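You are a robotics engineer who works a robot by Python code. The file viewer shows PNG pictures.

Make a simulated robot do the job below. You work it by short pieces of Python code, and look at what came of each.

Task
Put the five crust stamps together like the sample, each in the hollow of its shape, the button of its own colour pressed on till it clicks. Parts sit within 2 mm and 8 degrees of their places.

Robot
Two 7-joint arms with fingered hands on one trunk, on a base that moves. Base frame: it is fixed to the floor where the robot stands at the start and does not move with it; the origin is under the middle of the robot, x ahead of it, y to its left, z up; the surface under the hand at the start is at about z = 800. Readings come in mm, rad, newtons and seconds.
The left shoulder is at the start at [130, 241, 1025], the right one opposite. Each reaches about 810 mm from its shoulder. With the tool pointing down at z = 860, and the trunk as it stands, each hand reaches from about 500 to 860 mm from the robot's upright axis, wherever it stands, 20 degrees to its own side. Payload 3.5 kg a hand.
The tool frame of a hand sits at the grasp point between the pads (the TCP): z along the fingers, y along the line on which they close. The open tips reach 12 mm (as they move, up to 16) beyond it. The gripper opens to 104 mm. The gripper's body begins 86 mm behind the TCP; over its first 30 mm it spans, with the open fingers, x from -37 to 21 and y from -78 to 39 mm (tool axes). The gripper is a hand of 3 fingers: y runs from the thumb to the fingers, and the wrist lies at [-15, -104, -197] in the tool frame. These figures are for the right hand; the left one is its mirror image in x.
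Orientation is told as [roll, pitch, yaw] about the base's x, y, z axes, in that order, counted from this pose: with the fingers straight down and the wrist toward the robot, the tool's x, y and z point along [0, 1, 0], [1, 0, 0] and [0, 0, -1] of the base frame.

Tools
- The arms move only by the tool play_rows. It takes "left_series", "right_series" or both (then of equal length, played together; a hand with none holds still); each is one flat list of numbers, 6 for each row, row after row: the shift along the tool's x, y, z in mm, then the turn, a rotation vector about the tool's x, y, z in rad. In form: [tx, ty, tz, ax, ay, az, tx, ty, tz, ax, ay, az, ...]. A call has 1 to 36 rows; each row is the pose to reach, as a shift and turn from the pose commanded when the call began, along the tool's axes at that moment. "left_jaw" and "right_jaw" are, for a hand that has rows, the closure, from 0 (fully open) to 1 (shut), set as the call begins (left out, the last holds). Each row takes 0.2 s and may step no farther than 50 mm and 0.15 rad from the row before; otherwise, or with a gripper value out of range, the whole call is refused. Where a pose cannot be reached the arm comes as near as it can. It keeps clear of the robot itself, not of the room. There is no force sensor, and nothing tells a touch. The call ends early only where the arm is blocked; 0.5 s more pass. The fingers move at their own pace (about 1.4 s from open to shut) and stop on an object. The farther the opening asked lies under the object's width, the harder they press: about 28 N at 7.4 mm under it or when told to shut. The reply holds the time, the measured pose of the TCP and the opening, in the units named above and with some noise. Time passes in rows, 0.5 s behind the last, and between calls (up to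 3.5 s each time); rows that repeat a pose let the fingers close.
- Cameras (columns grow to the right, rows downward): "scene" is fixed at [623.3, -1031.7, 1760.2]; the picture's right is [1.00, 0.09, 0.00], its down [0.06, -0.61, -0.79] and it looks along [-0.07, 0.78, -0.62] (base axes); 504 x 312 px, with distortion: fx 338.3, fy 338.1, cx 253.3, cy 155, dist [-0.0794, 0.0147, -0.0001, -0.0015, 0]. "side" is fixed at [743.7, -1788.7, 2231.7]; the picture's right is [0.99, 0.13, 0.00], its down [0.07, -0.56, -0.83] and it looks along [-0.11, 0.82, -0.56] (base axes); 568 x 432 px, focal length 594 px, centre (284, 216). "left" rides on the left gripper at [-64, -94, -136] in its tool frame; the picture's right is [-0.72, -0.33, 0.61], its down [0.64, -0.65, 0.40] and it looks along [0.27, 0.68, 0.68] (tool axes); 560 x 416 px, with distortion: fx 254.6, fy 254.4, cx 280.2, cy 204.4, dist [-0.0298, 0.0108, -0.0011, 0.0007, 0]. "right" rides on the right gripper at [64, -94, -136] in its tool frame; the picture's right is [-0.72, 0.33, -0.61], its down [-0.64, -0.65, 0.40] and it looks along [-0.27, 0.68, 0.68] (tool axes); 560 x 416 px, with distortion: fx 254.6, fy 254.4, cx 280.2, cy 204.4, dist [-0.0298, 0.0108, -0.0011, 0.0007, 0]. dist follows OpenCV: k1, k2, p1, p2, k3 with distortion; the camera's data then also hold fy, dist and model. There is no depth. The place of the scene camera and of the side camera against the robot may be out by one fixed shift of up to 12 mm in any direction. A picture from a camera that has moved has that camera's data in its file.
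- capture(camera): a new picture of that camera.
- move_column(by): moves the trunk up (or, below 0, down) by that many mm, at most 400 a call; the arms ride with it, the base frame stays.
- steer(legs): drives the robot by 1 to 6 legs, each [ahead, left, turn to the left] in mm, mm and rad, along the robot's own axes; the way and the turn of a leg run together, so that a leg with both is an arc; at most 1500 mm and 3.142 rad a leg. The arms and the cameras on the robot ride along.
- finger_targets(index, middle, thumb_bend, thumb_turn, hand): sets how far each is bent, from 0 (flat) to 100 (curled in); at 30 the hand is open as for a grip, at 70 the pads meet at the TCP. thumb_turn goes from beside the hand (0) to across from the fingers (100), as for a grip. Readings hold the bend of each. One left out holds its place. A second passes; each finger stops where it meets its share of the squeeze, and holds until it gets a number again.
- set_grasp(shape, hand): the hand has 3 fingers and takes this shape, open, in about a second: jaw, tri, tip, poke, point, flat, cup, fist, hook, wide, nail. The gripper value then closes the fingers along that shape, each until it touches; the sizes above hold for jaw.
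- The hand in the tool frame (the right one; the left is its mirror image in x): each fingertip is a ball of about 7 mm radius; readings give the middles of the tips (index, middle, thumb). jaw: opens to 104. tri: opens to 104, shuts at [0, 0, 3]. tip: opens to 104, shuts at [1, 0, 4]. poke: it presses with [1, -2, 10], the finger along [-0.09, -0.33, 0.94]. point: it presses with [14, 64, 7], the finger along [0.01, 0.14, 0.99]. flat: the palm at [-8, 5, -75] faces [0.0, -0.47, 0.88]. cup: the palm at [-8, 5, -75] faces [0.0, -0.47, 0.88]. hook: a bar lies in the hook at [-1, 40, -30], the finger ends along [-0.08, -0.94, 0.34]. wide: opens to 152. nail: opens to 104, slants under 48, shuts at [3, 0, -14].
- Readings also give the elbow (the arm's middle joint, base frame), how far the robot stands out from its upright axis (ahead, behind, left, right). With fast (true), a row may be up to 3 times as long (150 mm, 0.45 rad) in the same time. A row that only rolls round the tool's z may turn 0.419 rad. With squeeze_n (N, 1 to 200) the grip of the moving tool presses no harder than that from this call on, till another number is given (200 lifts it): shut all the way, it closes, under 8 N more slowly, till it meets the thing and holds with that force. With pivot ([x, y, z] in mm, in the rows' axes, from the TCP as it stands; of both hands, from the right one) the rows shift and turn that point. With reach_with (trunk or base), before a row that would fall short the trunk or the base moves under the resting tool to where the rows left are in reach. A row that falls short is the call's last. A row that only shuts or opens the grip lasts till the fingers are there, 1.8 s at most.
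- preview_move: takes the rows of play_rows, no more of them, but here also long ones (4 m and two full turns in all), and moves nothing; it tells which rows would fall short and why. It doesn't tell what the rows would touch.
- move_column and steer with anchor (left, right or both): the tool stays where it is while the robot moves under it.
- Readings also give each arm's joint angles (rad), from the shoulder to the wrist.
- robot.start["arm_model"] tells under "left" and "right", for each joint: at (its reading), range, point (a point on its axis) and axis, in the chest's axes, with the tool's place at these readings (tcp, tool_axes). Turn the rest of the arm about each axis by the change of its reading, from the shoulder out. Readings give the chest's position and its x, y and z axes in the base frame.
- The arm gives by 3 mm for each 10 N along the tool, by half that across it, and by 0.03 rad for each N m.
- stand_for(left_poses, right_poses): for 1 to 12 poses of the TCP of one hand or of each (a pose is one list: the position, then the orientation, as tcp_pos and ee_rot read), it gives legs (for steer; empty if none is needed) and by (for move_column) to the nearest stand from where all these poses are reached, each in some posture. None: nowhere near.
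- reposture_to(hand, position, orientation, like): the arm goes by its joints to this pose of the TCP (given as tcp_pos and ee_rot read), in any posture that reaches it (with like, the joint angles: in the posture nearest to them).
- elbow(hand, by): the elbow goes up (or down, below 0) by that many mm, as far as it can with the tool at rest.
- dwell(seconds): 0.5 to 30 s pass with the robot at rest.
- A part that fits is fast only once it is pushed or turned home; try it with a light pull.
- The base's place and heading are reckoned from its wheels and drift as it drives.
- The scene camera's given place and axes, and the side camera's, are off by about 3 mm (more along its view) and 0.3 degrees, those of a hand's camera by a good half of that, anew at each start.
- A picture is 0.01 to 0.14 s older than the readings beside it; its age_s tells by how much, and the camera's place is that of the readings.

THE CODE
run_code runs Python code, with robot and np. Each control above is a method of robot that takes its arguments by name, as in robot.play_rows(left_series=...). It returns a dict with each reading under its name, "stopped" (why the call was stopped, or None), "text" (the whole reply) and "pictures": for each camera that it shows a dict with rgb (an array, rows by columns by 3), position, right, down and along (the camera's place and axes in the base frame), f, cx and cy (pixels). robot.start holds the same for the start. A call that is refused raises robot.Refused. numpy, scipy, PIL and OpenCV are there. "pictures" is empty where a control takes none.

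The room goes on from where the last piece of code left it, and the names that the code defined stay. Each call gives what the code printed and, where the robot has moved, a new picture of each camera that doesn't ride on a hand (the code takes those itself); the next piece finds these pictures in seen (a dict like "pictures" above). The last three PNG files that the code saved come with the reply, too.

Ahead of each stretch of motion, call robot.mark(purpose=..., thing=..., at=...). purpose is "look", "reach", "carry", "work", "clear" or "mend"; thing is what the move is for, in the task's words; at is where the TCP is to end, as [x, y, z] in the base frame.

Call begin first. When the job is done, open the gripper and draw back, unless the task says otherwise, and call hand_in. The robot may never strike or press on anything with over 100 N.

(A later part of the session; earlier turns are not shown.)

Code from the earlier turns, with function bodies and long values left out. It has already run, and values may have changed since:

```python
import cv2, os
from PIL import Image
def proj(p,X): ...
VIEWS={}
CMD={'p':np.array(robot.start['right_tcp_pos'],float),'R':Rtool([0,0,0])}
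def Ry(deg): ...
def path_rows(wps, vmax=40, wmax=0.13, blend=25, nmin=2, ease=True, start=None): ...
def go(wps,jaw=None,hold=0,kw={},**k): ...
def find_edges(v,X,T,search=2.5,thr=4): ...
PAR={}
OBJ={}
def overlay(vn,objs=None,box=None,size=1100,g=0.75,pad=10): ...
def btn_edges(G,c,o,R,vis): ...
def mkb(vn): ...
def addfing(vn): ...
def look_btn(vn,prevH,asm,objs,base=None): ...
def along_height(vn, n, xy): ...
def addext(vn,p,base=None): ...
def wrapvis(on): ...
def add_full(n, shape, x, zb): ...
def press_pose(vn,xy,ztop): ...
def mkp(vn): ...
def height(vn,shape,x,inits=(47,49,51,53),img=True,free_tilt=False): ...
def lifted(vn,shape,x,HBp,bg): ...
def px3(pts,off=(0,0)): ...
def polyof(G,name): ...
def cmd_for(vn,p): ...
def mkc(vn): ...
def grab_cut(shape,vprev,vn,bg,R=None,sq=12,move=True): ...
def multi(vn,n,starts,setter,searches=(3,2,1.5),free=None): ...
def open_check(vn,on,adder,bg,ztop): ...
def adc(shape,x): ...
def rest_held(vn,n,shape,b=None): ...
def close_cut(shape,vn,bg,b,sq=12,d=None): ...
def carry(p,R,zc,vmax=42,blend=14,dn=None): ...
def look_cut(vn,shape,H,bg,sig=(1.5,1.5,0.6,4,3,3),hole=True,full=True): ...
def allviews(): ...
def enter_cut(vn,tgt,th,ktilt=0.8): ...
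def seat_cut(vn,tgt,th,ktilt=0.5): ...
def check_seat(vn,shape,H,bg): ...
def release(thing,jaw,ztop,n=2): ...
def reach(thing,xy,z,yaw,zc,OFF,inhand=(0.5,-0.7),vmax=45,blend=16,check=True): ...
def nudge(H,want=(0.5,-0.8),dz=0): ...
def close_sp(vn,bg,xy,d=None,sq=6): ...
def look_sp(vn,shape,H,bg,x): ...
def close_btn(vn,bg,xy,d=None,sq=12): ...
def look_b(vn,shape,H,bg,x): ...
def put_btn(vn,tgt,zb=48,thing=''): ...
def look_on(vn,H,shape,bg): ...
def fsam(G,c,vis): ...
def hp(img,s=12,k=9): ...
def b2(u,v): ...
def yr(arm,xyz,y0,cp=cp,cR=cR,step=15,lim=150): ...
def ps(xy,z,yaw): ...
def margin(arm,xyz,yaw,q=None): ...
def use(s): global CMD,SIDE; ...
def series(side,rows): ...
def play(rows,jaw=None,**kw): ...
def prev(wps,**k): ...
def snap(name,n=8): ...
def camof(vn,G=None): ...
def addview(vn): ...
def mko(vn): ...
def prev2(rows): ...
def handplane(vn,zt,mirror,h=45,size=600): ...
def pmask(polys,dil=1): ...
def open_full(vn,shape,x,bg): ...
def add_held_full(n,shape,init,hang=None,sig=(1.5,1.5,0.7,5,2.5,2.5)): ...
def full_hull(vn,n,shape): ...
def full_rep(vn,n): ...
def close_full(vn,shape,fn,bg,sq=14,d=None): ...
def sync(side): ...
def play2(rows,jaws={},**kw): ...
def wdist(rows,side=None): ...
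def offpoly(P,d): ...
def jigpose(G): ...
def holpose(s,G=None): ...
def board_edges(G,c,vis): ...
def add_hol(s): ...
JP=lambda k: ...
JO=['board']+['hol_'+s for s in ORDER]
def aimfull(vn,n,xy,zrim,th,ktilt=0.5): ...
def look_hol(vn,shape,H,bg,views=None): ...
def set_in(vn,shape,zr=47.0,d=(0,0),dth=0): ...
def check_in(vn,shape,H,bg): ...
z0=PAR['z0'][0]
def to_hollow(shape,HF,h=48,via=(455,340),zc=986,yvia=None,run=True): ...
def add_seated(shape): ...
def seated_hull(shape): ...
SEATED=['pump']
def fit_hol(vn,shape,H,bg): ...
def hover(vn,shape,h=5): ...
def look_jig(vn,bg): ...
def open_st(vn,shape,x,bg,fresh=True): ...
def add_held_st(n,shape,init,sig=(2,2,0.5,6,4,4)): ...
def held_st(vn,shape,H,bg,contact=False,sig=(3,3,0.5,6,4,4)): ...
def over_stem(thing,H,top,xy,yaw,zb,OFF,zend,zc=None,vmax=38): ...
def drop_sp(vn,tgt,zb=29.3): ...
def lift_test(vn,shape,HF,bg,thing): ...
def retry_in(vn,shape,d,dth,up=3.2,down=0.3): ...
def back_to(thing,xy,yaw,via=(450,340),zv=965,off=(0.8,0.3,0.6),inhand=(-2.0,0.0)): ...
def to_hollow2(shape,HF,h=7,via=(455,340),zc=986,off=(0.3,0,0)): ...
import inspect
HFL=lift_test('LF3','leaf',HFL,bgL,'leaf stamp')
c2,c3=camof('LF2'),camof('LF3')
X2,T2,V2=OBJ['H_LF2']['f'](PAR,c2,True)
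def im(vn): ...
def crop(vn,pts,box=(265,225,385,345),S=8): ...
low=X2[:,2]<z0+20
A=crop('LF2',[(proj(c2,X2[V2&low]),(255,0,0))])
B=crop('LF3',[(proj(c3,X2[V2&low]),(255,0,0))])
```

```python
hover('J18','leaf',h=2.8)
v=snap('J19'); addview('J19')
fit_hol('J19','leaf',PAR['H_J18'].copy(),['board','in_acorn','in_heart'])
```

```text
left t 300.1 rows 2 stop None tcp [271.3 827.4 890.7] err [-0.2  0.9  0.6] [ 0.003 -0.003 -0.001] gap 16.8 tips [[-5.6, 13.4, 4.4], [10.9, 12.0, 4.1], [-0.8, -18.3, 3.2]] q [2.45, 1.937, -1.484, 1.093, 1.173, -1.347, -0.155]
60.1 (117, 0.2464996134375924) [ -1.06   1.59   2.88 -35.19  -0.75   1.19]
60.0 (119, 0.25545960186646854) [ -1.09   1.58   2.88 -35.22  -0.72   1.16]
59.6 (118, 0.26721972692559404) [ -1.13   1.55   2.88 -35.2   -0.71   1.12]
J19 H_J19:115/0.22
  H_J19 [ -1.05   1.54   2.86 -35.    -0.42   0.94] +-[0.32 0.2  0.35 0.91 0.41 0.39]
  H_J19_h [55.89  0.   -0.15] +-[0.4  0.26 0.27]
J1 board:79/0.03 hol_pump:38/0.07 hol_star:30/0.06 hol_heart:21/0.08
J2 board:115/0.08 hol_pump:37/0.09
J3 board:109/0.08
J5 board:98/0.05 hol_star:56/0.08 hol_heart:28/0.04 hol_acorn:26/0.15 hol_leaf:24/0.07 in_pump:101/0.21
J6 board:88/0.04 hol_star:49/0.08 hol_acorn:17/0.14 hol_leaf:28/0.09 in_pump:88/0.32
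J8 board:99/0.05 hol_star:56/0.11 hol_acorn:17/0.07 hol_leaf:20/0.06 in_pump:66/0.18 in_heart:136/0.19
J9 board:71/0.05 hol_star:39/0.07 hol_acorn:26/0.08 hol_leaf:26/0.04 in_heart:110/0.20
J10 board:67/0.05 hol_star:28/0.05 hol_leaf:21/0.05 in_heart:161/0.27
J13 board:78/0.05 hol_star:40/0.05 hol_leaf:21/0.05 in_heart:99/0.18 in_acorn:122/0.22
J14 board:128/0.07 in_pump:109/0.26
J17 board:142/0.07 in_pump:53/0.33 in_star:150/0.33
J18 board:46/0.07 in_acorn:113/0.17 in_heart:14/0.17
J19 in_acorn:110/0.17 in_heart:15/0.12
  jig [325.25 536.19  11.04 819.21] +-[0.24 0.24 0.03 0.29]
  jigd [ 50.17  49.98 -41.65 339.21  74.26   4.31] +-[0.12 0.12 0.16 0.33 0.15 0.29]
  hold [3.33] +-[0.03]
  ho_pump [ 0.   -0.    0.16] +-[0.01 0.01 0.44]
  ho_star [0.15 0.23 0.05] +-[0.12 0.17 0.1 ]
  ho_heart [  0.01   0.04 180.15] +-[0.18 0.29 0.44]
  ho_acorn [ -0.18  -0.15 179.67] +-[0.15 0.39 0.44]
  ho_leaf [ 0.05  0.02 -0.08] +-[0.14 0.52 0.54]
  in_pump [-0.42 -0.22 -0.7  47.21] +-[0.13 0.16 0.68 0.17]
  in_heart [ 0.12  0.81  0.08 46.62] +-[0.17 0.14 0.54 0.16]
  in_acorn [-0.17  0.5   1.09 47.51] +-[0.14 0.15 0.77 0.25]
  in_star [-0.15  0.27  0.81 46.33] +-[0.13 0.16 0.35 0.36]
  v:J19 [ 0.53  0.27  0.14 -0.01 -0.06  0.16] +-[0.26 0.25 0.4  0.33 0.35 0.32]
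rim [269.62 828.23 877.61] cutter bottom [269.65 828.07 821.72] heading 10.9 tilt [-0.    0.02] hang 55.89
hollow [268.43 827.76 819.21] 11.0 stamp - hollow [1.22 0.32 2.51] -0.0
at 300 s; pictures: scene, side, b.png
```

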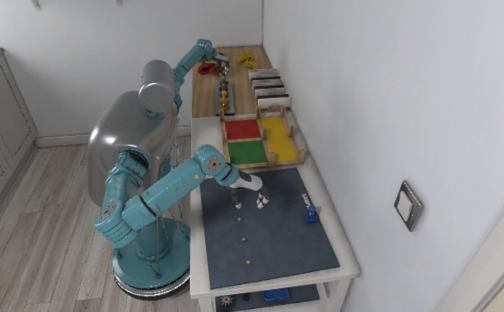

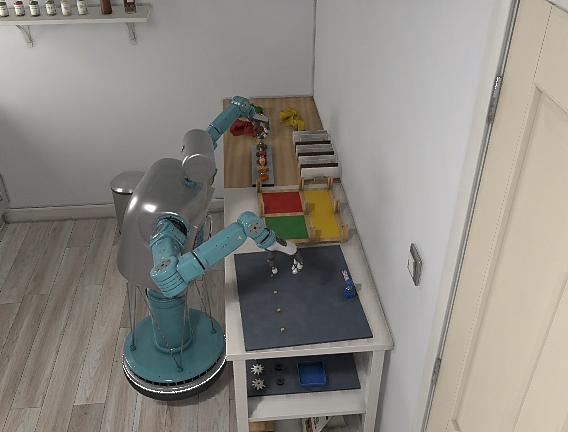

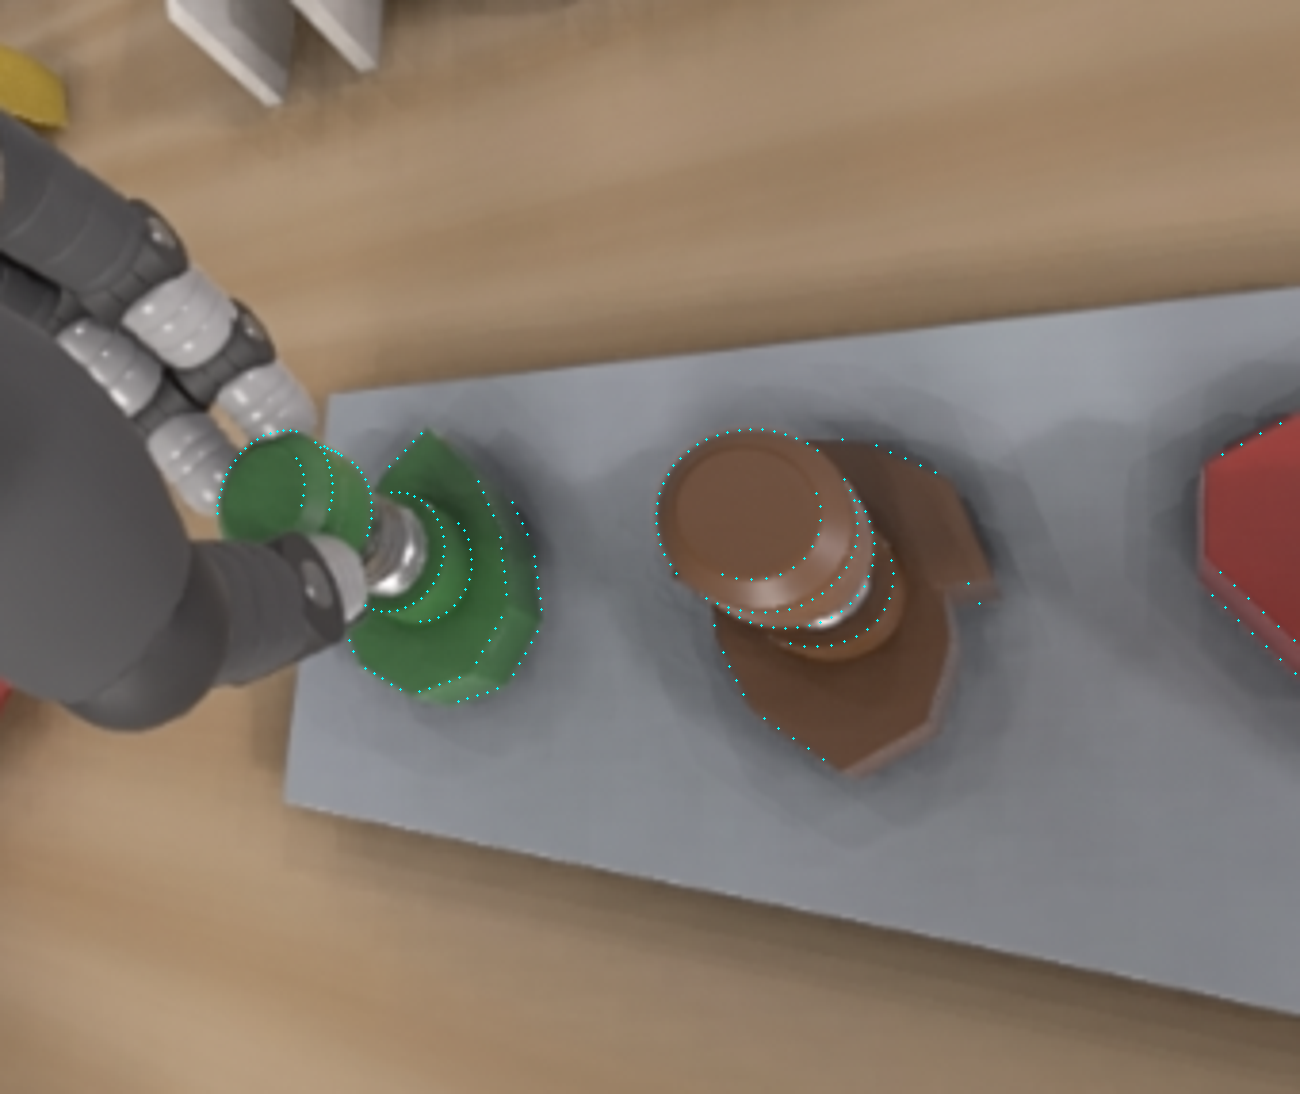

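```python
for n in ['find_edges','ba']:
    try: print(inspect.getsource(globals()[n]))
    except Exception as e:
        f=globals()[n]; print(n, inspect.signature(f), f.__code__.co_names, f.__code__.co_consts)
for vn in ('J18','J19'):
    c=camof(vn); X,T,V=OBJ['board']['f'](PAR,c,True); print(vn,len(X),V.sum())
    uv,nn,w=find_edges(c,X[V],T[V],3); r=((proj(c,X[V])-uv)*nn).sum(1)
    print(np.round(np.c_[proj(c,X[V]),w,r],2))
```

```text
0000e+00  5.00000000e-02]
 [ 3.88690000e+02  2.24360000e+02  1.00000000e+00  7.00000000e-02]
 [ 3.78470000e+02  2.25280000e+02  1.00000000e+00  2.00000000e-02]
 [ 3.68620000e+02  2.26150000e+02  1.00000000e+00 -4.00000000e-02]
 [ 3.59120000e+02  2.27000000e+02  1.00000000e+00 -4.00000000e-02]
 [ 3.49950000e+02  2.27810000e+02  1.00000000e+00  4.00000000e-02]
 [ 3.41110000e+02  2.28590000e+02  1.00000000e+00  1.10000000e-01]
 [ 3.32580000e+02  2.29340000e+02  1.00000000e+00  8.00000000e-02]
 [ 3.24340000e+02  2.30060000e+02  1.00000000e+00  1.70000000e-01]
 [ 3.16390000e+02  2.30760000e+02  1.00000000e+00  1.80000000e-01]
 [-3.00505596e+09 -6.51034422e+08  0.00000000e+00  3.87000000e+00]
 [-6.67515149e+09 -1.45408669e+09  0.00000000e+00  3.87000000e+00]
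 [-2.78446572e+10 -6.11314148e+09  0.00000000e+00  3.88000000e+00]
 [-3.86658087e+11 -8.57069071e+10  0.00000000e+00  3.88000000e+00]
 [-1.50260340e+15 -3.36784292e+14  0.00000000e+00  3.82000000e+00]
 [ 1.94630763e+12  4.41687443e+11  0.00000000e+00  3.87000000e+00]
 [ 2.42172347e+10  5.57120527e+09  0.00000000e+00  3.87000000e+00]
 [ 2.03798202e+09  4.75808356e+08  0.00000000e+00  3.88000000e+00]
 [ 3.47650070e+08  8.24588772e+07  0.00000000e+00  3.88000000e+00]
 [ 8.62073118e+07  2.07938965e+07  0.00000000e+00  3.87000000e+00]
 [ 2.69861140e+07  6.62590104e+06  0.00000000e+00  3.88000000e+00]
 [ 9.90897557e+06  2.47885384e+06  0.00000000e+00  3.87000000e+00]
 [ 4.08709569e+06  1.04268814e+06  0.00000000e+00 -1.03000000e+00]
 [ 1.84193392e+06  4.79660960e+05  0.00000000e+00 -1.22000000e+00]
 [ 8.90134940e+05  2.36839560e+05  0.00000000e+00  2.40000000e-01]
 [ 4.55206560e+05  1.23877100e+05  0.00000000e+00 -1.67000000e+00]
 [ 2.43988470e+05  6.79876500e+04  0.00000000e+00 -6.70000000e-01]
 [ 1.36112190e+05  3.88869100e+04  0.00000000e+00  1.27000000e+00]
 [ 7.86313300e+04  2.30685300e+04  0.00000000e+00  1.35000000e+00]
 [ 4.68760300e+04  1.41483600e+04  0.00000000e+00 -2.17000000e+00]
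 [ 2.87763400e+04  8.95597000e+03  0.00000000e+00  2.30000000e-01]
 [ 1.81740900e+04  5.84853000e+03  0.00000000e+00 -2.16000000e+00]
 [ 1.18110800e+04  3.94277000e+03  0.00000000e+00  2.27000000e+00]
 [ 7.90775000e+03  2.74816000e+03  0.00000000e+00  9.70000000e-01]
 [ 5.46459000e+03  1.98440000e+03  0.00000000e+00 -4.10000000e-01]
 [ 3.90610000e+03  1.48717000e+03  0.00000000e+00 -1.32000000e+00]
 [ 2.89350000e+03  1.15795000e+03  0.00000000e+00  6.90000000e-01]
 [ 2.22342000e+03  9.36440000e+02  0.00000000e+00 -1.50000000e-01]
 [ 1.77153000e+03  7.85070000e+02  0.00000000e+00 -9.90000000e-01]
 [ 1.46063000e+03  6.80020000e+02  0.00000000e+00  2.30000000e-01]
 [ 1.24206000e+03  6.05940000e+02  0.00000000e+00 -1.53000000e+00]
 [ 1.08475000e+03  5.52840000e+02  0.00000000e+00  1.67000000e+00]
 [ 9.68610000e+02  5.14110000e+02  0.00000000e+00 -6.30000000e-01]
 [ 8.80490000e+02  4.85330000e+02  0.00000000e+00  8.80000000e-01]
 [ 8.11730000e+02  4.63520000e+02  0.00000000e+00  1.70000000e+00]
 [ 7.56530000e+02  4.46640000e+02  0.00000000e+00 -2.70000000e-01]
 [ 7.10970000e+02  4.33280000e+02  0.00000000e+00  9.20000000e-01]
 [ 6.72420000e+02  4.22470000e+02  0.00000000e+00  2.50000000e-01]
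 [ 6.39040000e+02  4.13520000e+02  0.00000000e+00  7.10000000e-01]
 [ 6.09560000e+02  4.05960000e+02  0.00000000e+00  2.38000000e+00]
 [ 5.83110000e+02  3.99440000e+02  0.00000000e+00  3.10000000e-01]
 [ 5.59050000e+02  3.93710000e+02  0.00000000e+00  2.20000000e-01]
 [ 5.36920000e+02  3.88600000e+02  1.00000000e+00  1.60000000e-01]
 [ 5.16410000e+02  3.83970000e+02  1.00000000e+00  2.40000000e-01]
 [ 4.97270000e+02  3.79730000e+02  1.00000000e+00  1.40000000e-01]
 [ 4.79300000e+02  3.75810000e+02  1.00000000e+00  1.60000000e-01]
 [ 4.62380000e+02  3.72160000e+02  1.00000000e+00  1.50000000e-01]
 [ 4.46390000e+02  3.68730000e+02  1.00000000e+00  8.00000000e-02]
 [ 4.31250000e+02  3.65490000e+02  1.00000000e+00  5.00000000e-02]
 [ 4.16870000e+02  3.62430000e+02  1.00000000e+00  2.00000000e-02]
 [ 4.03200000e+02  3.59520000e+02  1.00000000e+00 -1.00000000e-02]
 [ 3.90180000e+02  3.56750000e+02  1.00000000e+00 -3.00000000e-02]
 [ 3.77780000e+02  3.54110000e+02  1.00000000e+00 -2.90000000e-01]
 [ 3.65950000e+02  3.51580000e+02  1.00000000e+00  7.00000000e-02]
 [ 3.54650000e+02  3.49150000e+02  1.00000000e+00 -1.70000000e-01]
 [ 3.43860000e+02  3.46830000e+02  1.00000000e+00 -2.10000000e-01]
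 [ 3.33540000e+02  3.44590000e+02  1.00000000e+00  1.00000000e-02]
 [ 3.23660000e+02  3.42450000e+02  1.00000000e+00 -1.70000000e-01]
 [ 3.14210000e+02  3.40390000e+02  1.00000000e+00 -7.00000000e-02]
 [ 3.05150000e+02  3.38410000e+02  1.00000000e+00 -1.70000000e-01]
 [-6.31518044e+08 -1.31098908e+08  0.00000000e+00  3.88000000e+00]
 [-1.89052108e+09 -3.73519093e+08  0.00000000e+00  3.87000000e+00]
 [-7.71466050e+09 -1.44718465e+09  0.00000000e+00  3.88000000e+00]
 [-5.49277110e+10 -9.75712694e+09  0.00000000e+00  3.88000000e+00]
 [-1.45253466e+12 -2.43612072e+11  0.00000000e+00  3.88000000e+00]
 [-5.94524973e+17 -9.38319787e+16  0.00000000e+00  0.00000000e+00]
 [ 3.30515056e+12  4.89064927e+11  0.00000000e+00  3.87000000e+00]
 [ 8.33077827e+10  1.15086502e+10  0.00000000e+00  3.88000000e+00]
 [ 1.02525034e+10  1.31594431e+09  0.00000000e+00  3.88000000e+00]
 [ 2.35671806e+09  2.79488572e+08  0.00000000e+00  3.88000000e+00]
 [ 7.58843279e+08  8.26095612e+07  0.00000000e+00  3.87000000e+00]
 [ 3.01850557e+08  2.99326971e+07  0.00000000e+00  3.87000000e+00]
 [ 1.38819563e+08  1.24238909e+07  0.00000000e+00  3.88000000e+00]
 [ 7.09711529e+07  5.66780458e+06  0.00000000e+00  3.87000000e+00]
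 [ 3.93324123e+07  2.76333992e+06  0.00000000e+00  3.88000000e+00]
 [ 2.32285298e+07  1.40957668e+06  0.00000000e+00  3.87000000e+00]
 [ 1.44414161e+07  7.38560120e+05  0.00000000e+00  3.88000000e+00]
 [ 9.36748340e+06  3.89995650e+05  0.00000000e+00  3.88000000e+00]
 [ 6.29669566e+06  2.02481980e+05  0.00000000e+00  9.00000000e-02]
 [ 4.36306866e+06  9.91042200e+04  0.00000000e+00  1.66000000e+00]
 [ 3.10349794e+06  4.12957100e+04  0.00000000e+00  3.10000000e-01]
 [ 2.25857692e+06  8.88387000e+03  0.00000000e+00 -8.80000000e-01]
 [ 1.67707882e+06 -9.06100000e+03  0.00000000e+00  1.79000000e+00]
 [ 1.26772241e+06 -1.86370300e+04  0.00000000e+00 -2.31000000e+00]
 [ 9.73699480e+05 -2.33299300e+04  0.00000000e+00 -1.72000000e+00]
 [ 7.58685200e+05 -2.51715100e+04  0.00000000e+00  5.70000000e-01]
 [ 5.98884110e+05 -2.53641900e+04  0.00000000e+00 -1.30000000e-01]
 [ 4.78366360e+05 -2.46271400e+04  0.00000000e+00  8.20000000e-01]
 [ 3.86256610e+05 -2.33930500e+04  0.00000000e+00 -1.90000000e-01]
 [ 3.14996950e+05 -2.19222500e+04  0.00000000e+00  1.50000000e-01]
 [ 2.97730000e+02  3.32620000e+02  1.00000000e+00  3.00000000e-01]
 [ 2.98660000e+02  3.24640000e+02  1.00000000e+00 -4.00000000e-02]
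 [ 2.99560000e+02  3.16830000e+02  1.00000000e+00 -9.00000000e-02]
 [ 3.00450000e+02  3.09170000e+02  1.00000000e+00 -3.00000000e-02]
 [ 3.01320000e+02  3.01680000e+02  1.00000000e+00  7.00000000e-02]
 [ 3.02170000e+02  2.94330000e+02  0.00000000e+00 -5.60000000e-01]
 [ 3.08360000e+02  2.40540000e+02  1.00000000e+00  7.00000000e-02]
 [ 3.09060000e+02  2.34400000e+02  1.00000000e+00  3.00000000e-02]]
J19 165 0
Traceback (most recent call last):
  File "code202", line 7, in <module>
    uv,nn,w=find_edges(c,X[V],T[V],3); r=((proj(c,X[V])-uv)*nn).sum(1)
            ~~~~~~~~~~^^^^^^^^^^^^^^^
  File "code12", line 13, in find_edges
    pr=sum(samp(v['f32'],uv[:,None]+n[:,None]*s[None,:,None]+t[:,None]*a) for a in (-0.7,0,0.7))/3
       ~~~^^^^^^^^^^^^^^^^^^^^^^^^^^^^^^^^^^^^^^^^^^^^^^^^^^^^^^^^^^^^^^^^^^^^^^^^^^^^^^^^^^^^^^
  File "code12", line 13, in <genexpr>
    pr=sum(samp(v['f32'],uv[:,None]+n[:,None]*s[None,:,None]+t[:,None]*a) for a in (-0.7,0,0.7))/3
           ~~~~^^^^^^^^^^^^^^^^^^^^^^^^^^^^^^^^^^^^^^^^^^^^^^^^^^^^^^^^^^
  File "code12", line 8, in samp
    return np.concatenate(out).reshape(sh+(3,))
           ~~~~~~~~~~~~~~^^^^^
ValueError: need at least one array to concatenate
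at 300 s; pictures: none, as the robot has not moved
```

```python
np.set_printoptions(suppress=True)
fb=OBJ['board']['f']
c18=camof('J18'); X,T,V=fb(PAR,c18,True); uv=proj(c18,X)
SEL2=(X[:,1]>700)
def fb2(G,c,vis):
    X,T,_=fb(G,c,False); X=X[SEL2]; T=T[SEL2]; V=np.ones(len(X),bool)
    return X,T,V
OBJ['board2']={'p':list(OBJ['board']['p']),'f':fb2}; wrapvis('board2')
if 'board2' not in JO: JO.append('board2')
fit_hol('J19','leaf',PAR['H_J18'].copy(),['board2','in_acorn','in_heart'])
```

```text
60.1 (117, 0.2464996134389163) [ -1.06   1.59   2.88 -35.19  -0.75   1.19]
60.0 (119, 0.2554596018695354) [ -1.09   1.58   2.88 -35.22  -0.72   1.16]
59.6 (118, 0.2672197269252967) [ -1.13   1.55   2.88 -35.2   -0.71   1.12]
J19 H_J19:115/0.22
  H_J19 [ -1.05   1.54   2.86 -35.    -0.42   0.94] +-[0.32 0.2  0.35 0.91 0.41 0.39]
  H_J19_h [55.89  0.   -0.15] +-[0.4  0.26 0.27]
J1 board:79/0.03 hol_pump:38/0.07 hol_star:30/0.06 hol_heart:21/0.08
J2 board:115/0.08 hol_pump:37/0.08
J3 board:109/0.08
J5 board:98/0.05 hol_star:56/0.07 hol_heart:28/0.04 hol_acorn:26/0.15 hol_leaf:24/0.07 in_pump:100/0.24
J6 board:88/0.04 hol_star:49/0.07 hol_acorn:17/0.12 hol_leaf:28/0.09 in_pump:88/0.33
J8 board:100/0.05 hol_star:56/0.10 hol_acorn:17/0.07 hol_leaf:20/0.06 in_pump:66/0.18 in_heart:136/0.20
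J9 board:71/0.05 hol_star:39/0.06 hol_acorn:26/0.08 hol_leaf:26/0.04 in_heart:110/0.20
J10 board:67/0.06 hol_star:28/0.05 hol_leaf:21/0.04 in_heart:161/0.27
J13 board:78/0.05 hol_star:40/0.05 hol_leaf:21/0.05 in_heart:99/0.17 in_acorn:122/0.22
J14 board:128/0.07 in_pump:113/0.25
J17 board:142/0.08 in_pump:53/0.32 in_star:150/0.34
J18 board:46/0.07 in_acorn:113/0.17 in_heart:14/0.18
J19 in_acorn:110/0.17 in_heart:15/0.12
  jig [325.24 536.19  11.04 819.24] +-[0.24 0.24 0.03 0.29]
  jigd [ 50.16  49.97 -41.64 339.18  74.25   4.32] +-[0.12 0.12 0.16 0.33 0.15 0.29]
  hold [3.33] +-[0.03]
  ho_pump [ 0.   -0.    0.16] +-[0.01 0.01 0.44]
  ho_star [0.15 0.24 0.05] +-[0.12 0.17 0.1 ]
  ho_heart [  0.01   0.04 180.15] +-[0.18 0.29 0.44]
  ho_acorn [ -0.18  -0.15 179.68] +-[0.15 0.39 0.44]
  ho_leaf [ 0.05  0.02 -0.07] +-[0.14 0.52 0.54]
  in_pump [-0.43 -0.22 -0.9  47.21] +-[0.13 0.16 0.68 0.17]
  in_heart [ 0.12  0.81  0.07 46.61] +-[0.17 0.14 0.54 0.16]
  in_acorn [-0.16  0.51  1.08 47.49] +-[0.14 0.15 0.77 0.25]
  in_star [-0.15  0.27  0.81 46.3 ] +-[0.13 0.16 0.35 0.36]
  v:J19 [ 0.53  0.26  0.14 -0.01 -0.06  0.16] +-[0.26 0.25 0.4  0.33 0.35 0.32]
rim [269.62 828.22 877.61] cutter bottom [269.65 828.06 821.73] heading 10.9 tilt [-0.    0.02] hang 55.89
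hollow [268.43 827.73 819.24] 11.0 stamp - hollow [1.22 0.33 2.48] -0.1
at 300 s; pictures: b.png
```

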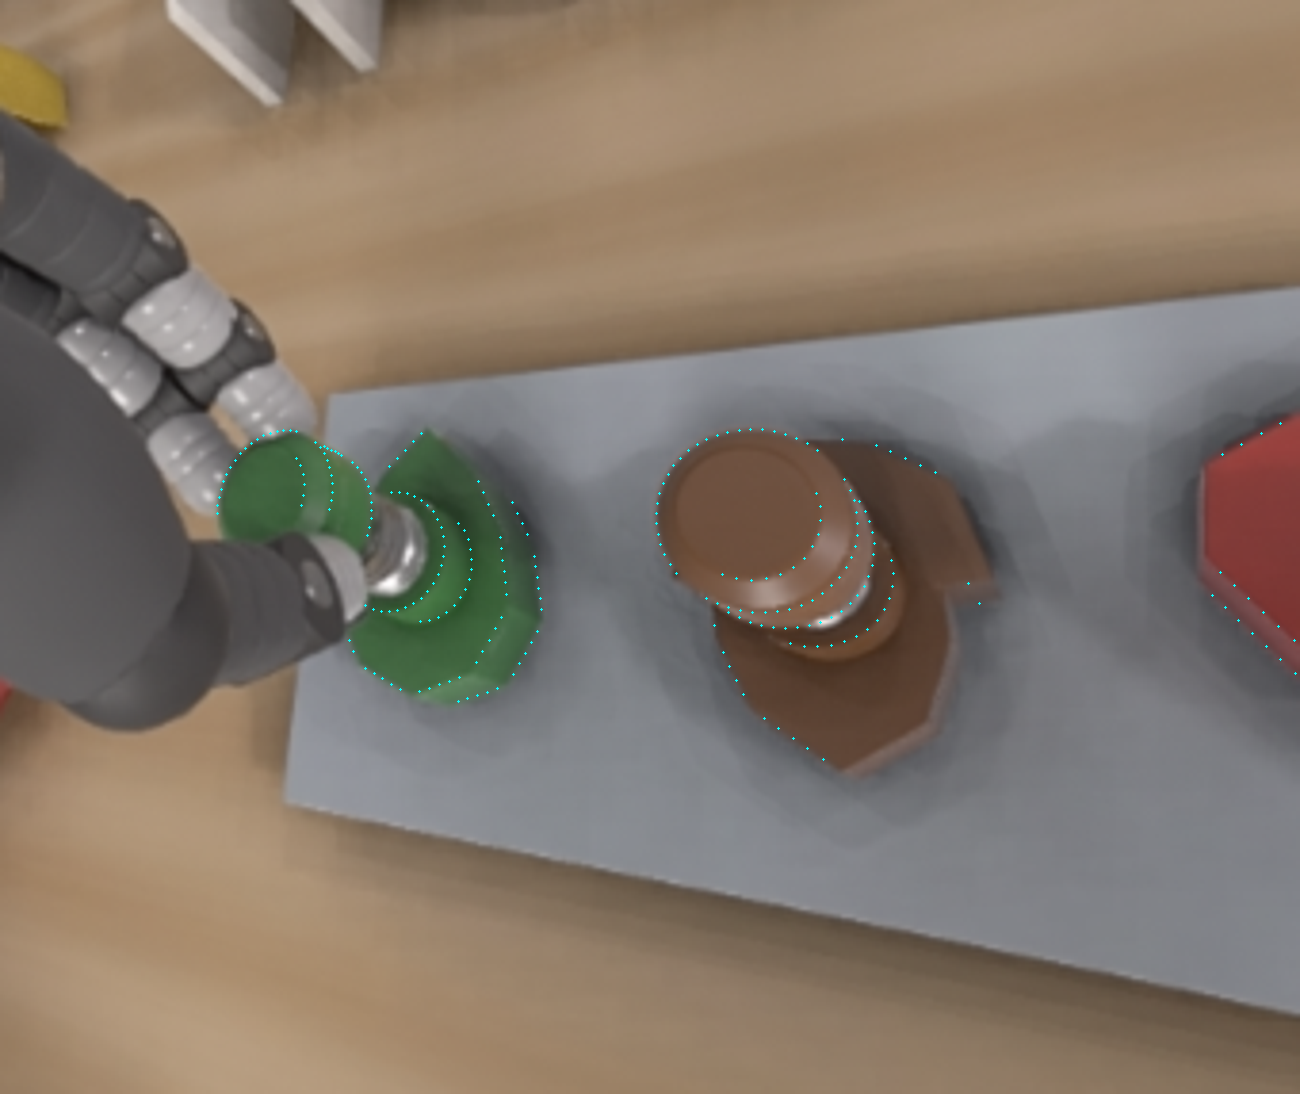

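```python
v=VIEWS['J19']
for k in v:
    if 'mask' in k and k!='nomask' and isinstance(v[k],np.ndarray): print(k,v[k].mean())
Image.fromarray(np.hstack([VIEWS[a][k].astype(np.uint8)*255 for a in('J18','J19') for k in ('mask','mask2')])).save('a.png')
```

```text
mask 0.18895518543956044
mask2 1.0
at 300 s; pictures: none, as the robot has not moved
```

```python
def occlude(vn,Xs,dil=5):
    m=np.zeros((416,560),np.uint8); c=camof(vn); v=VIEWS[vn]
    for X in Xs:
        d=X-np.array(v['position']); z=d@np.array(v['along']); k=(z>20)&(np.linalg.norm(d,axis=1)<z*2.3)
        if k.sum()<3: continue
        cv2.fillPoly(m,[cv2.convexHull(np.round(proj(c,X[k])).astype(np.int32))],1)
    v['mask2']=cv2.dilate(m,np.ones((dil,dil),np.uint8))>0
    for on in OBJ: wrapvis(on)
fit_hol('J19','leaf',PAR['H_J18'].copy(),['board2','in_acorn','in_heart'])
```

```text
60.1 (117, 0.24649961343882412) [ -1.06   1.59   2.88 -35.19  -0.75   1.19]
60.0 (119, 0.2554596018711796) [ -1.09   1.58   2.88 -35.22  -0.72   1.16]
59.6 (118, 0.26721972692478135) [ -1.13   1.55   2.88 -35.2   -0.71   1.12]
J19 H_J19:115/0.22
  H_J19 [ -1.05   1.54   2.86 -35.    -0.42   0.94] +-[0.32 0.2  0.35 0.91 0.41 0.39]
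  H_J19_h [55.89  0.   -0.15] +-[0.4  0.26 0.27]
J1 board:79/0.03 hol_pump:38/0.06 hol_star:30/0.06 hol_heart:21/0.08
J2 board:115/0.08 hol_pump:37/0.09
J3 board:109/0.08
J5 board:98/0.05 hol_star:56/0.08 hol_heart:28/0.04 hol_acorn:26/0.15 hol_leaf:24/0.07 in_pump:100/0.23
J6 board:88/0.04 hol_star:49/0.08 hol_acorn:17/0.12 hol_leaf:28/0.08 in_pump:88/0.32
J8 board:99/0.05 hol_star:56/0.11 hol_acorn:17/0.07 hol_leaf:20/0.06 in_pump:66/0.18 in_heart:136/0.20
J9 board:71/0.05 hol_star:39/0.06 hol_acorn:26/0.08 hol_leaf:26/0.04 in_heart:110/0.20
J10 board:67/0.05 hol_star:28/0.05 hol_leaf:21/0.05 in_heart:161/0.26
J13 board:78/0.05 hol_star:40/0.05 hol_leaf:21/0.05 in_heart:99/0.18 in_acorn:122/0.23
J14 board:128/0.07 in_pump:113/0.25
J17 board:142/0.08 in_pump:53/0.32 in_star:150/0.34
J18 board:46/0.07 in_acorn:113/0.17 in_heart:14/0.16
J19 board2:45/0.08 in_acorn:110/0.17 in_heart:15/0.16
  jig [325.25 536.19  11.04 819.23] +-[0.24 0.24 0.03 0.29]
  jigd [ 50.16  49.97 -41.64 339.2   74.25   4.33] +-[0.12 0.12 0.16 0.33 0.15 0.29]
  hold [3.33] +-[0.03]
  ho_pump [ 0.   -0.    0.16] +-[0.01 0.01 0.44]
  ho_star [0.15 0.24 0.05] +-[0.12 0.17 0.1 ]
  ho_heart [  0.01   0.04 180.14] +-[0.18 0.29 0.44]
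  ho_acorn [ -0.17  -0.15 179.68] +-[0.15 0.39 0.44]
  ho_leaf [ 0.05  0.02 -0.08] +-[0.14 0.52 0.54]
  in_pump [-0.43 -0.22 -0.91 47.22] +-[0.13 0.16 0.68 0.17]
  in_heart [ 0.11  0.8   0.09 46.62] +-[0.17 0.14 0.54 0.16]
  in_acorn [-0.16  0.51  1.07 47.52] +-[0.13 0.15 0.77 0.24]
  in_star [-0.15  0.26  0.82 46.3 ] +-[0.13 0.16 0.35 0.36]
  v:J19 [ 0.56  0.28  0.17 -0.06 -0.11  0.  ] +-[0.24 0.24 0.27 0.27 0.26 0.21]
rim [269.66 828.23 877.64] cutter bottom [269.7  828.06 821.75] heading 10.9 tilt [-0.02  0.03] hang 55.89
hollow [268.41 827.74 819.23] 11.0 stamp - hollow [1.29 0.31 2.52] -0.1
at 300 s; pictures: b.png
```

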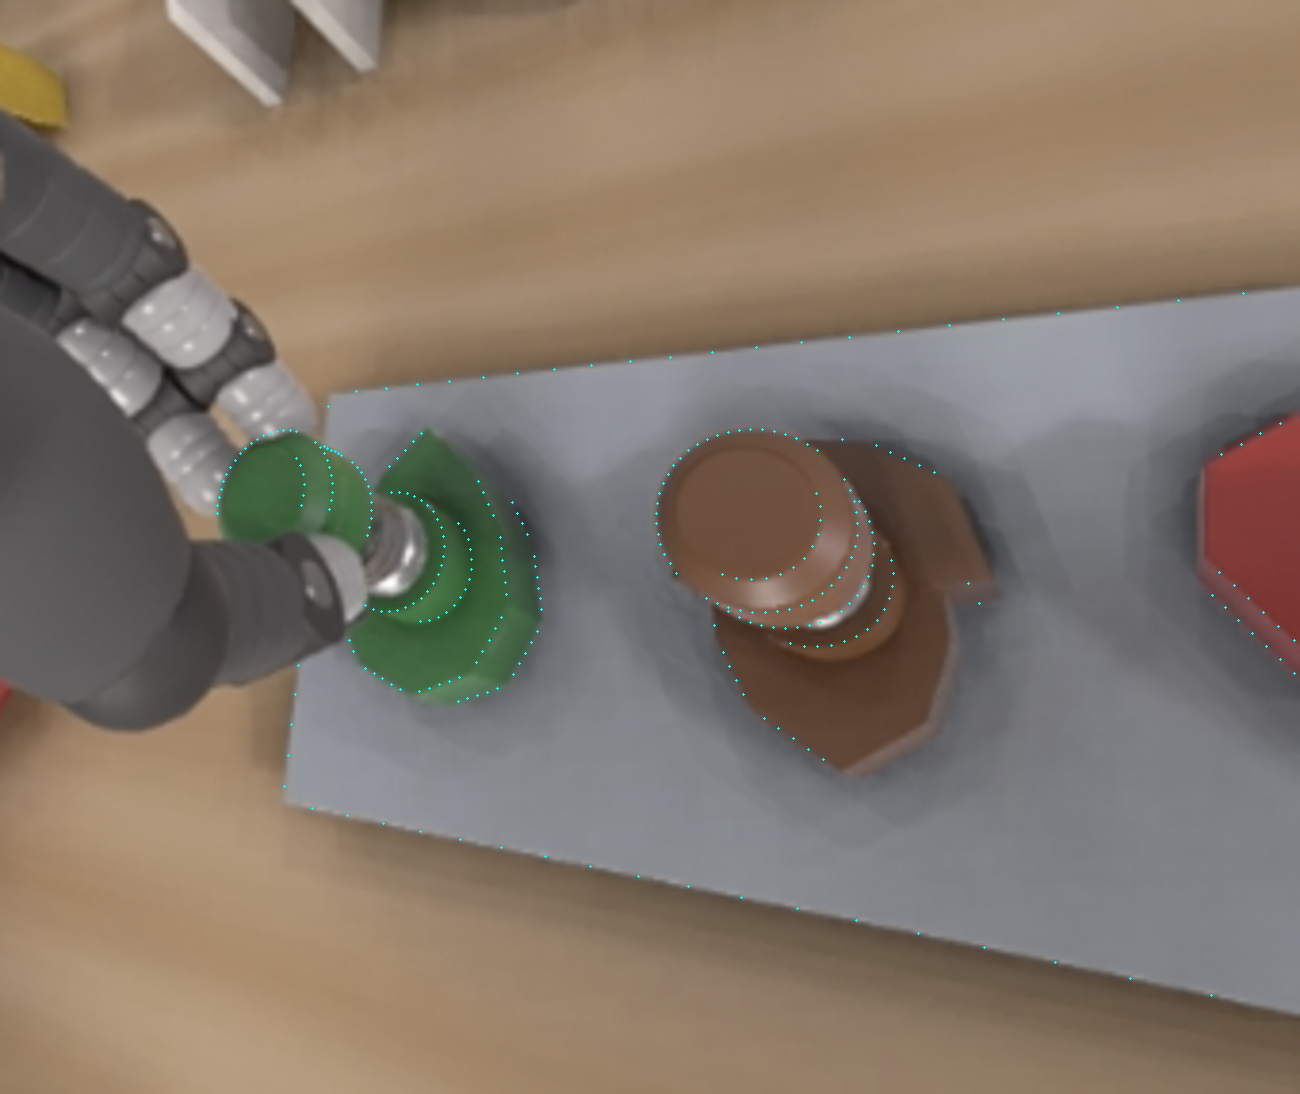

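```python
q,t=holpose('leaf'); p2,R2=aimfull('J19','H_J19',q[:2]+[0.1,0.1],q[2]+47.3,t); p0=CMD['p'].copy(); print(p0,p2)
play([(np.r_[p2[:2],p0[2]+(p2[2]-p0[2])*u],R2) for u in (0.12,0.45,0.78,1)])
check_in('J20','leaf',PAR['H_J19'].copy(),['board2','in_acorn'])
```

```text
[271.47141312 826.48142164 890.14858829] [270.29421393 826.24866585 879.03653915]
left t 301.2 rows 4 stop None tcp [270.  825.4 879.2] err [-0.3 -0.8  0.2] [-0.    -0.004 -0.004] gap 16.8 tips [[-5.6, 13.4, 4.4], [10.9, 12.0, 4.1], [-0.8, -18.3, 3.2]] q [2.452, 1.958, -1.517, 1.108, 1.187, -1.319, -0.15]
45 63.6 [ -1.07   1.3    2.81 -34.64   0.44   0.89] [46.79  0.01  0.08]
47 63.7 [ -1.09   1.29   2.82 -34.66   0.44   0.88] [46.78  0.01  0.08]
49 63.6 [ -1.1    1.27   2.82 -34.66   0.47   0.86] [46.8   0.01  0.08]
51.5 57.8 [ -1.27   1.15   2.91 -35.19   0.76   0.47] [47.5   0.05 -0.02]
54 30.6 [ -1.17   1.12   3.02 -35.41   0.67   1.68] [53.62  0.01 -0.1 ]
rim [267.85 827.42 866.39] cutter bottom [267.41 827.94 819.61] heading 11.2 tilt [ 0.54 -0.53] hang 46.78
stamp - hollow [-1.01  0.2   0.38] 0.2 rim over board 47.2
  v:J20 [-0.23  1.01 -0.46  0.04  0.16  0.07]
at 301 s; pictures: scene, side, b.png
```

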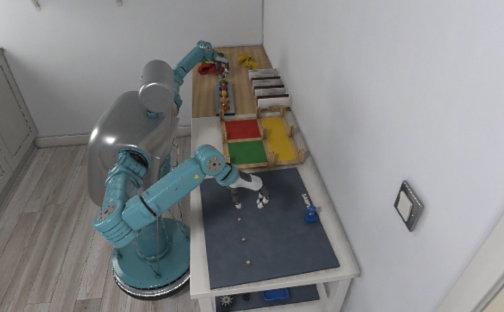

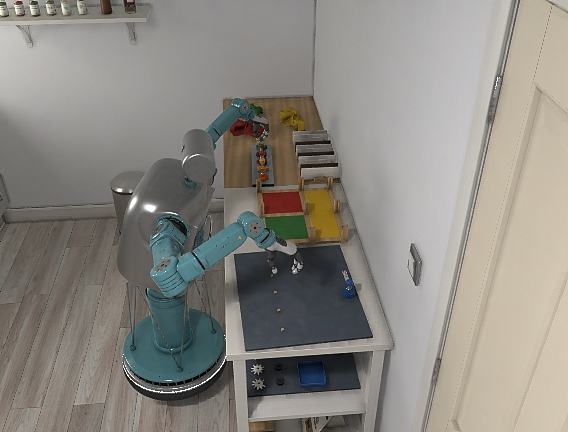

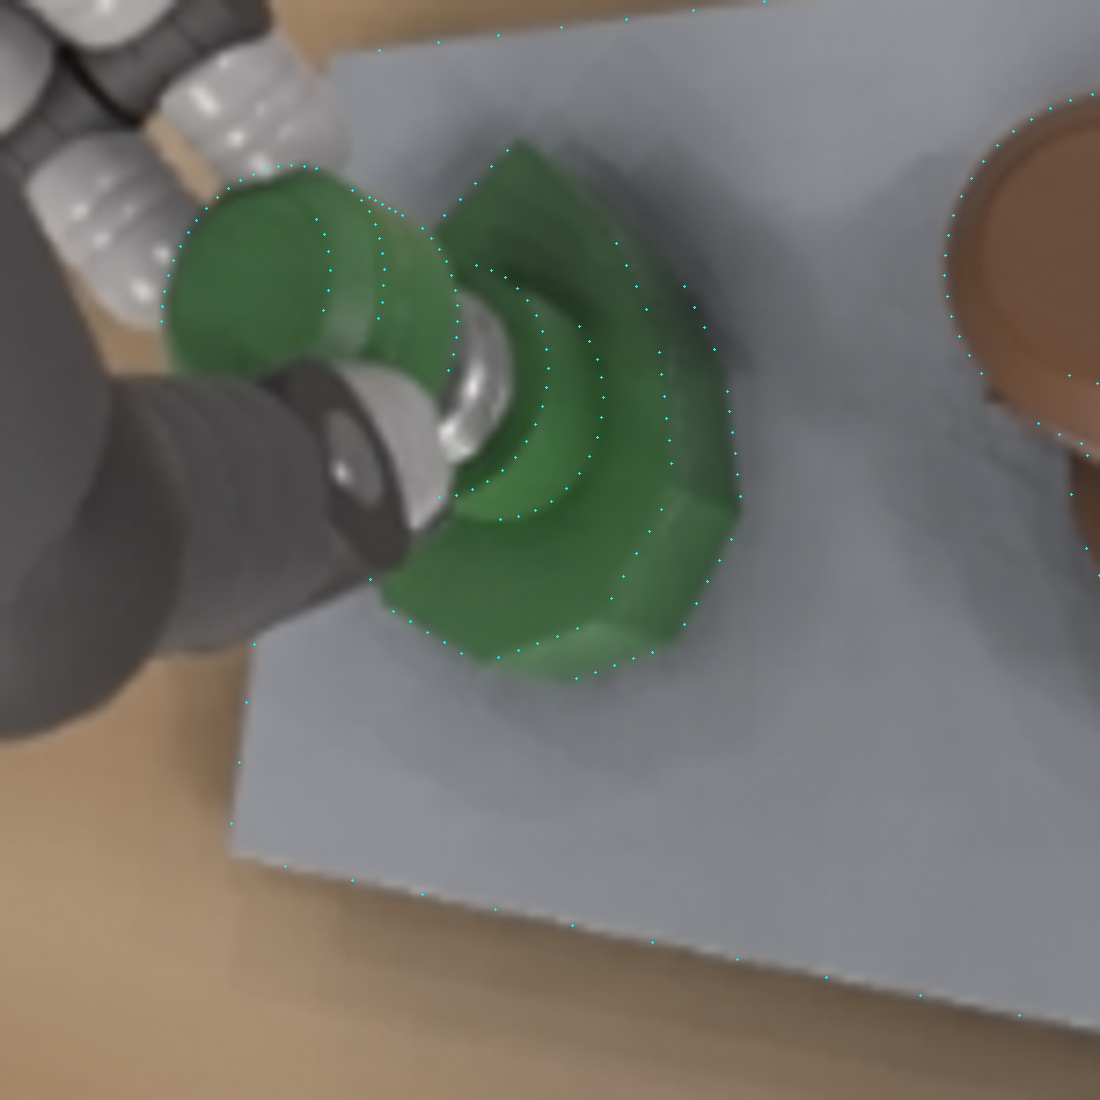

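```python
a=CMD['p'].copy(); R=Ry(46.7); end=np.array([280.,785.,1030.])
wp=[(np.r_[a[:2],950],R),(end,R)]
rows=path_rows(wp,vmax=40,blend=24); print(wdist(rows)); assert prev2({'left':rows})
robot.mark(purpose='clear',thing='leaf stamp',at=[float(x) for x in end])
play([(a,CMD['R'])]*2,jaw=0.6,squeeze_n=200)
go(wp,jaw=0.2,vmax=40,blend=24)
add_seated('leaf'); SEATED.append('leaf')
look_jig('J21',['board','in_leaf','in_acorn','in_heart','in_star'])
Image.fromarray(cv2.resize(np.array(VIEWS['J21']['rgb']),None,fx=2.5,fy=2.5,interpolation=cv2.INTER_CUBIC)).save('a.png')
```

```text
[526. 533. 533. 528. 525. 524.]
every row is in reach
left fingertips at the last pose, as now bent (base frame): [[294.0, 791.0, 1027.0], [280.0, 801.0, 1027.0], [268.0, 772.0, 1028.0]]
left t 302.8 rows 2 stop None tcp [269.9 825.5 879.3] err [-0.4 -0.7  0.3] [-0.    -0.004 -0.004] gap 41.3 tips [[-6.0, 27.9, 4.0], [11.0, 28.1, 4.1], [-0.8, -28.8, 2.5]] q [2.452, 1.958, -1.517, 1.108, 1.185, -1.321, -0.15]
left t 304.4 rows 6 stop None tcp [ 281.   784.8 1030.1] err [ 1.  -0.2  0.1] [-0.003 -0.002  0.003] gap 82.7 tips [[-5.5, 49.0, 4.3], [10.5, 48.2, 3.9], [0.3, -49.6, 2.8]] q [2.347, 1.709, -0.955, 1.101, 0.92, -1.785, -0.112]
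J1 board:79/0.03 hol_pump:38/0.06 hol_star:30/0.06 hol_heart:21/0.08
J2 board:115/0.08 hol_pump:37/0.09
J3 board:109/0.08
J5 board:98/0.05 hol_star:56/0.08 hol_heart:28/0.04 hol_acorn:26/0.16 hol_leaf:24/0.07 in_pump:100/0.23
J6 board:88/0.04 hol_star:49/0.07 hol_acorn:17/0.13 hol_leaf:28/0.09 in_pump:88/0.32
J8 board:99/0.05 hol_star:56/0.11 hol_acorn:17/0.07 hol_leaf:20/0.06 in_pump:66/0.18 in_heart:136/0.20
J9 board:71/0.05 hol_star:39/0.06 hol_acorn:26/0.08 hol_leaf:26/0.04 in_heart:110/0.20
J10 board:67/0.05 hol_star:28/0.05 hol_leaf:21/0.04 in_heart:161/0.26
J13 board:78/0.04 hol_star:40/0.04 hol_leaf:21/0.06 in_heart:99/0.18 in_acorn:122/0.22
J14 board:128/0.07 in_pump:113/0.25
J17 board:142/0.08 in_pump:53/0.32 in_star:150/0.33
J18 board:46/0.08 in_acorn:113/0.16 in_heart:14/0.23
J19 board2:45/0.08 in_acorn:110/0.15 in_heart:15/0.24
J21 board:60/0.07 in_leaf:117/0.21 in_acorn:56/0.17 in_heart:57/0.16
  jig [325.26 536.15  11.04 819.2 ] +-[0.24 0.24 0.03 0.28]
  jigd [ 50.17  49.98 -41.65 339.19  74.25   4.29] +-[0.12 0.12 0.16 0.32 0.15 0.29]
  ho_pump [ 0.   -0.    0.16] +-[0.01 0.01 0.44]
  ho_star [0.16 0.23 0.05] +-[0.12 0.17 0.1 ]
  ho_heart [  0.01   0.04 180.15] +-[0.18 0.29 0.44]
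  ho_acorn [ -0.18  -0.15 179.67] +-[0.15 0.39 0.44]
  ho_leaf [ 0.05  0.02 -0.08] +-[0.14 0.52 0.54]
  in_pump [-0.43 -0.23 -0.92 47.22] +-[0.13 0.16 0.68 0.17]
  in_heart [ 0.11  0.81  0.14 46.61] +-[0.17 0.14 0.53 0.16]
  in_acorn [-0.13  0.46  0.81 47.47] +-[0.13 0.14 0.73 0.23]
  in_star [-0.16  0.27  0.82 46.3 ] +-[0.13 0.16 0.35 0.36]
  in_leaf [-0.63  0.07 -0.11 47.13] +-[0.2  0.25 1.31 0.54]
  v:J21 [-0.15  0.63  0.21  0.2   0.03  0.04] +-[0.34 0.33 0.35 0.3  0.28 0.21]
Traceback (most recent call last):
  File "code207", line 9, in <module>
    Image.fromarray(cv2.resize(np.array(VIEWS['J21']['rgb']),None,fx=2.5,fy=2.5,interpolation=cv2.INTER_CUBIC)).save('a.png')
    ~~~~~~~~~~~~~~~^^^^^^^^^^^^^^^^^^^^^^^^^^^^^^^^^^^^^^^^^^^^^^^^^^^^^^^^^^^^^^^^^^^^^^^^^^^^^^^^^^^^^^^^^^^^
TypeError: Cannot handle this data type: (1, 1, 3), <f8
at 304 s; pictures: scene, side, b.png
```

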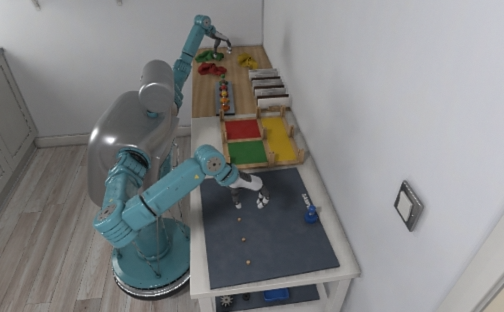

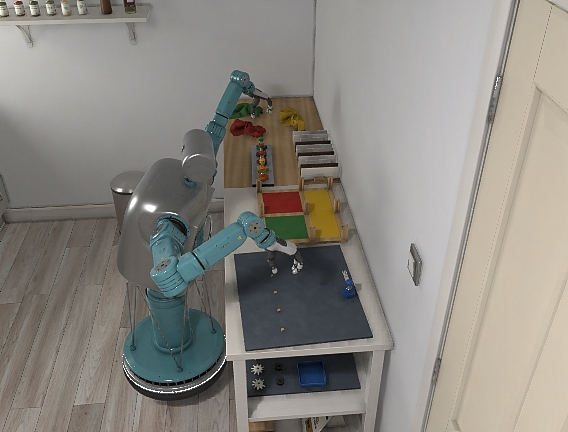

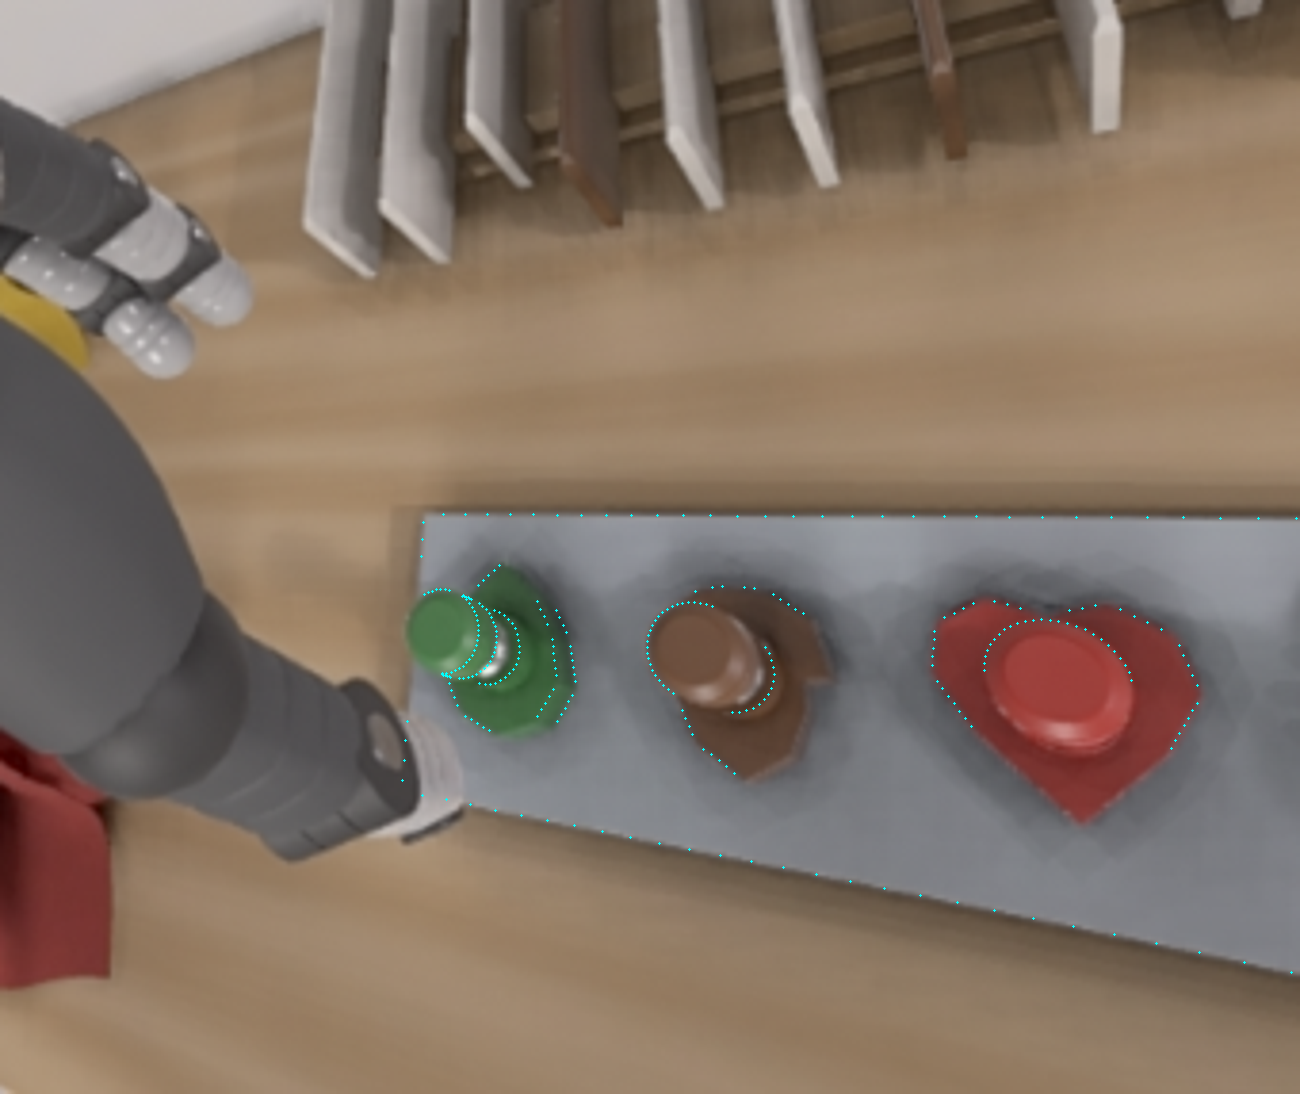

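```python
def avg(cam,n=6):
    return np.mean([np.array(robot.capture(camera=cam)['pictures'][cam]['rgb'],float) for _ in range(n)],0)
S=avg('side'); C=avg('scene')
def z(a,box,s): 
    x0,y0,x1,y1=box; return cv2.resize(np.clip(a[y0:y1,x0:x1],0,255).astype(np.uint8),None,fx=s,fy=s,interpolation=cv2.INTER_CUBIC)
S0=np.array(robot.start['pictures']['side']['rgb'],float); C0=np.array(robot.start['pictures']['scene']['rgb'],float)
Image.fromarray(np.hstack([z(S0,(210,90,400,400),4),z(S,(210,90,400,400),4)])).save('a.png')
Image.fromarray(np.hstack([z(S,(240,130,290,195),14),z(C,(200,65,250,130),14)])).save('b.png')
Rr=avg('right',3); Image.fromarray(z(Rr,(0,0,560,416),2)).save('c.png')
```

```text
at 304 s; pictures: a.png, b.png, c.png
```

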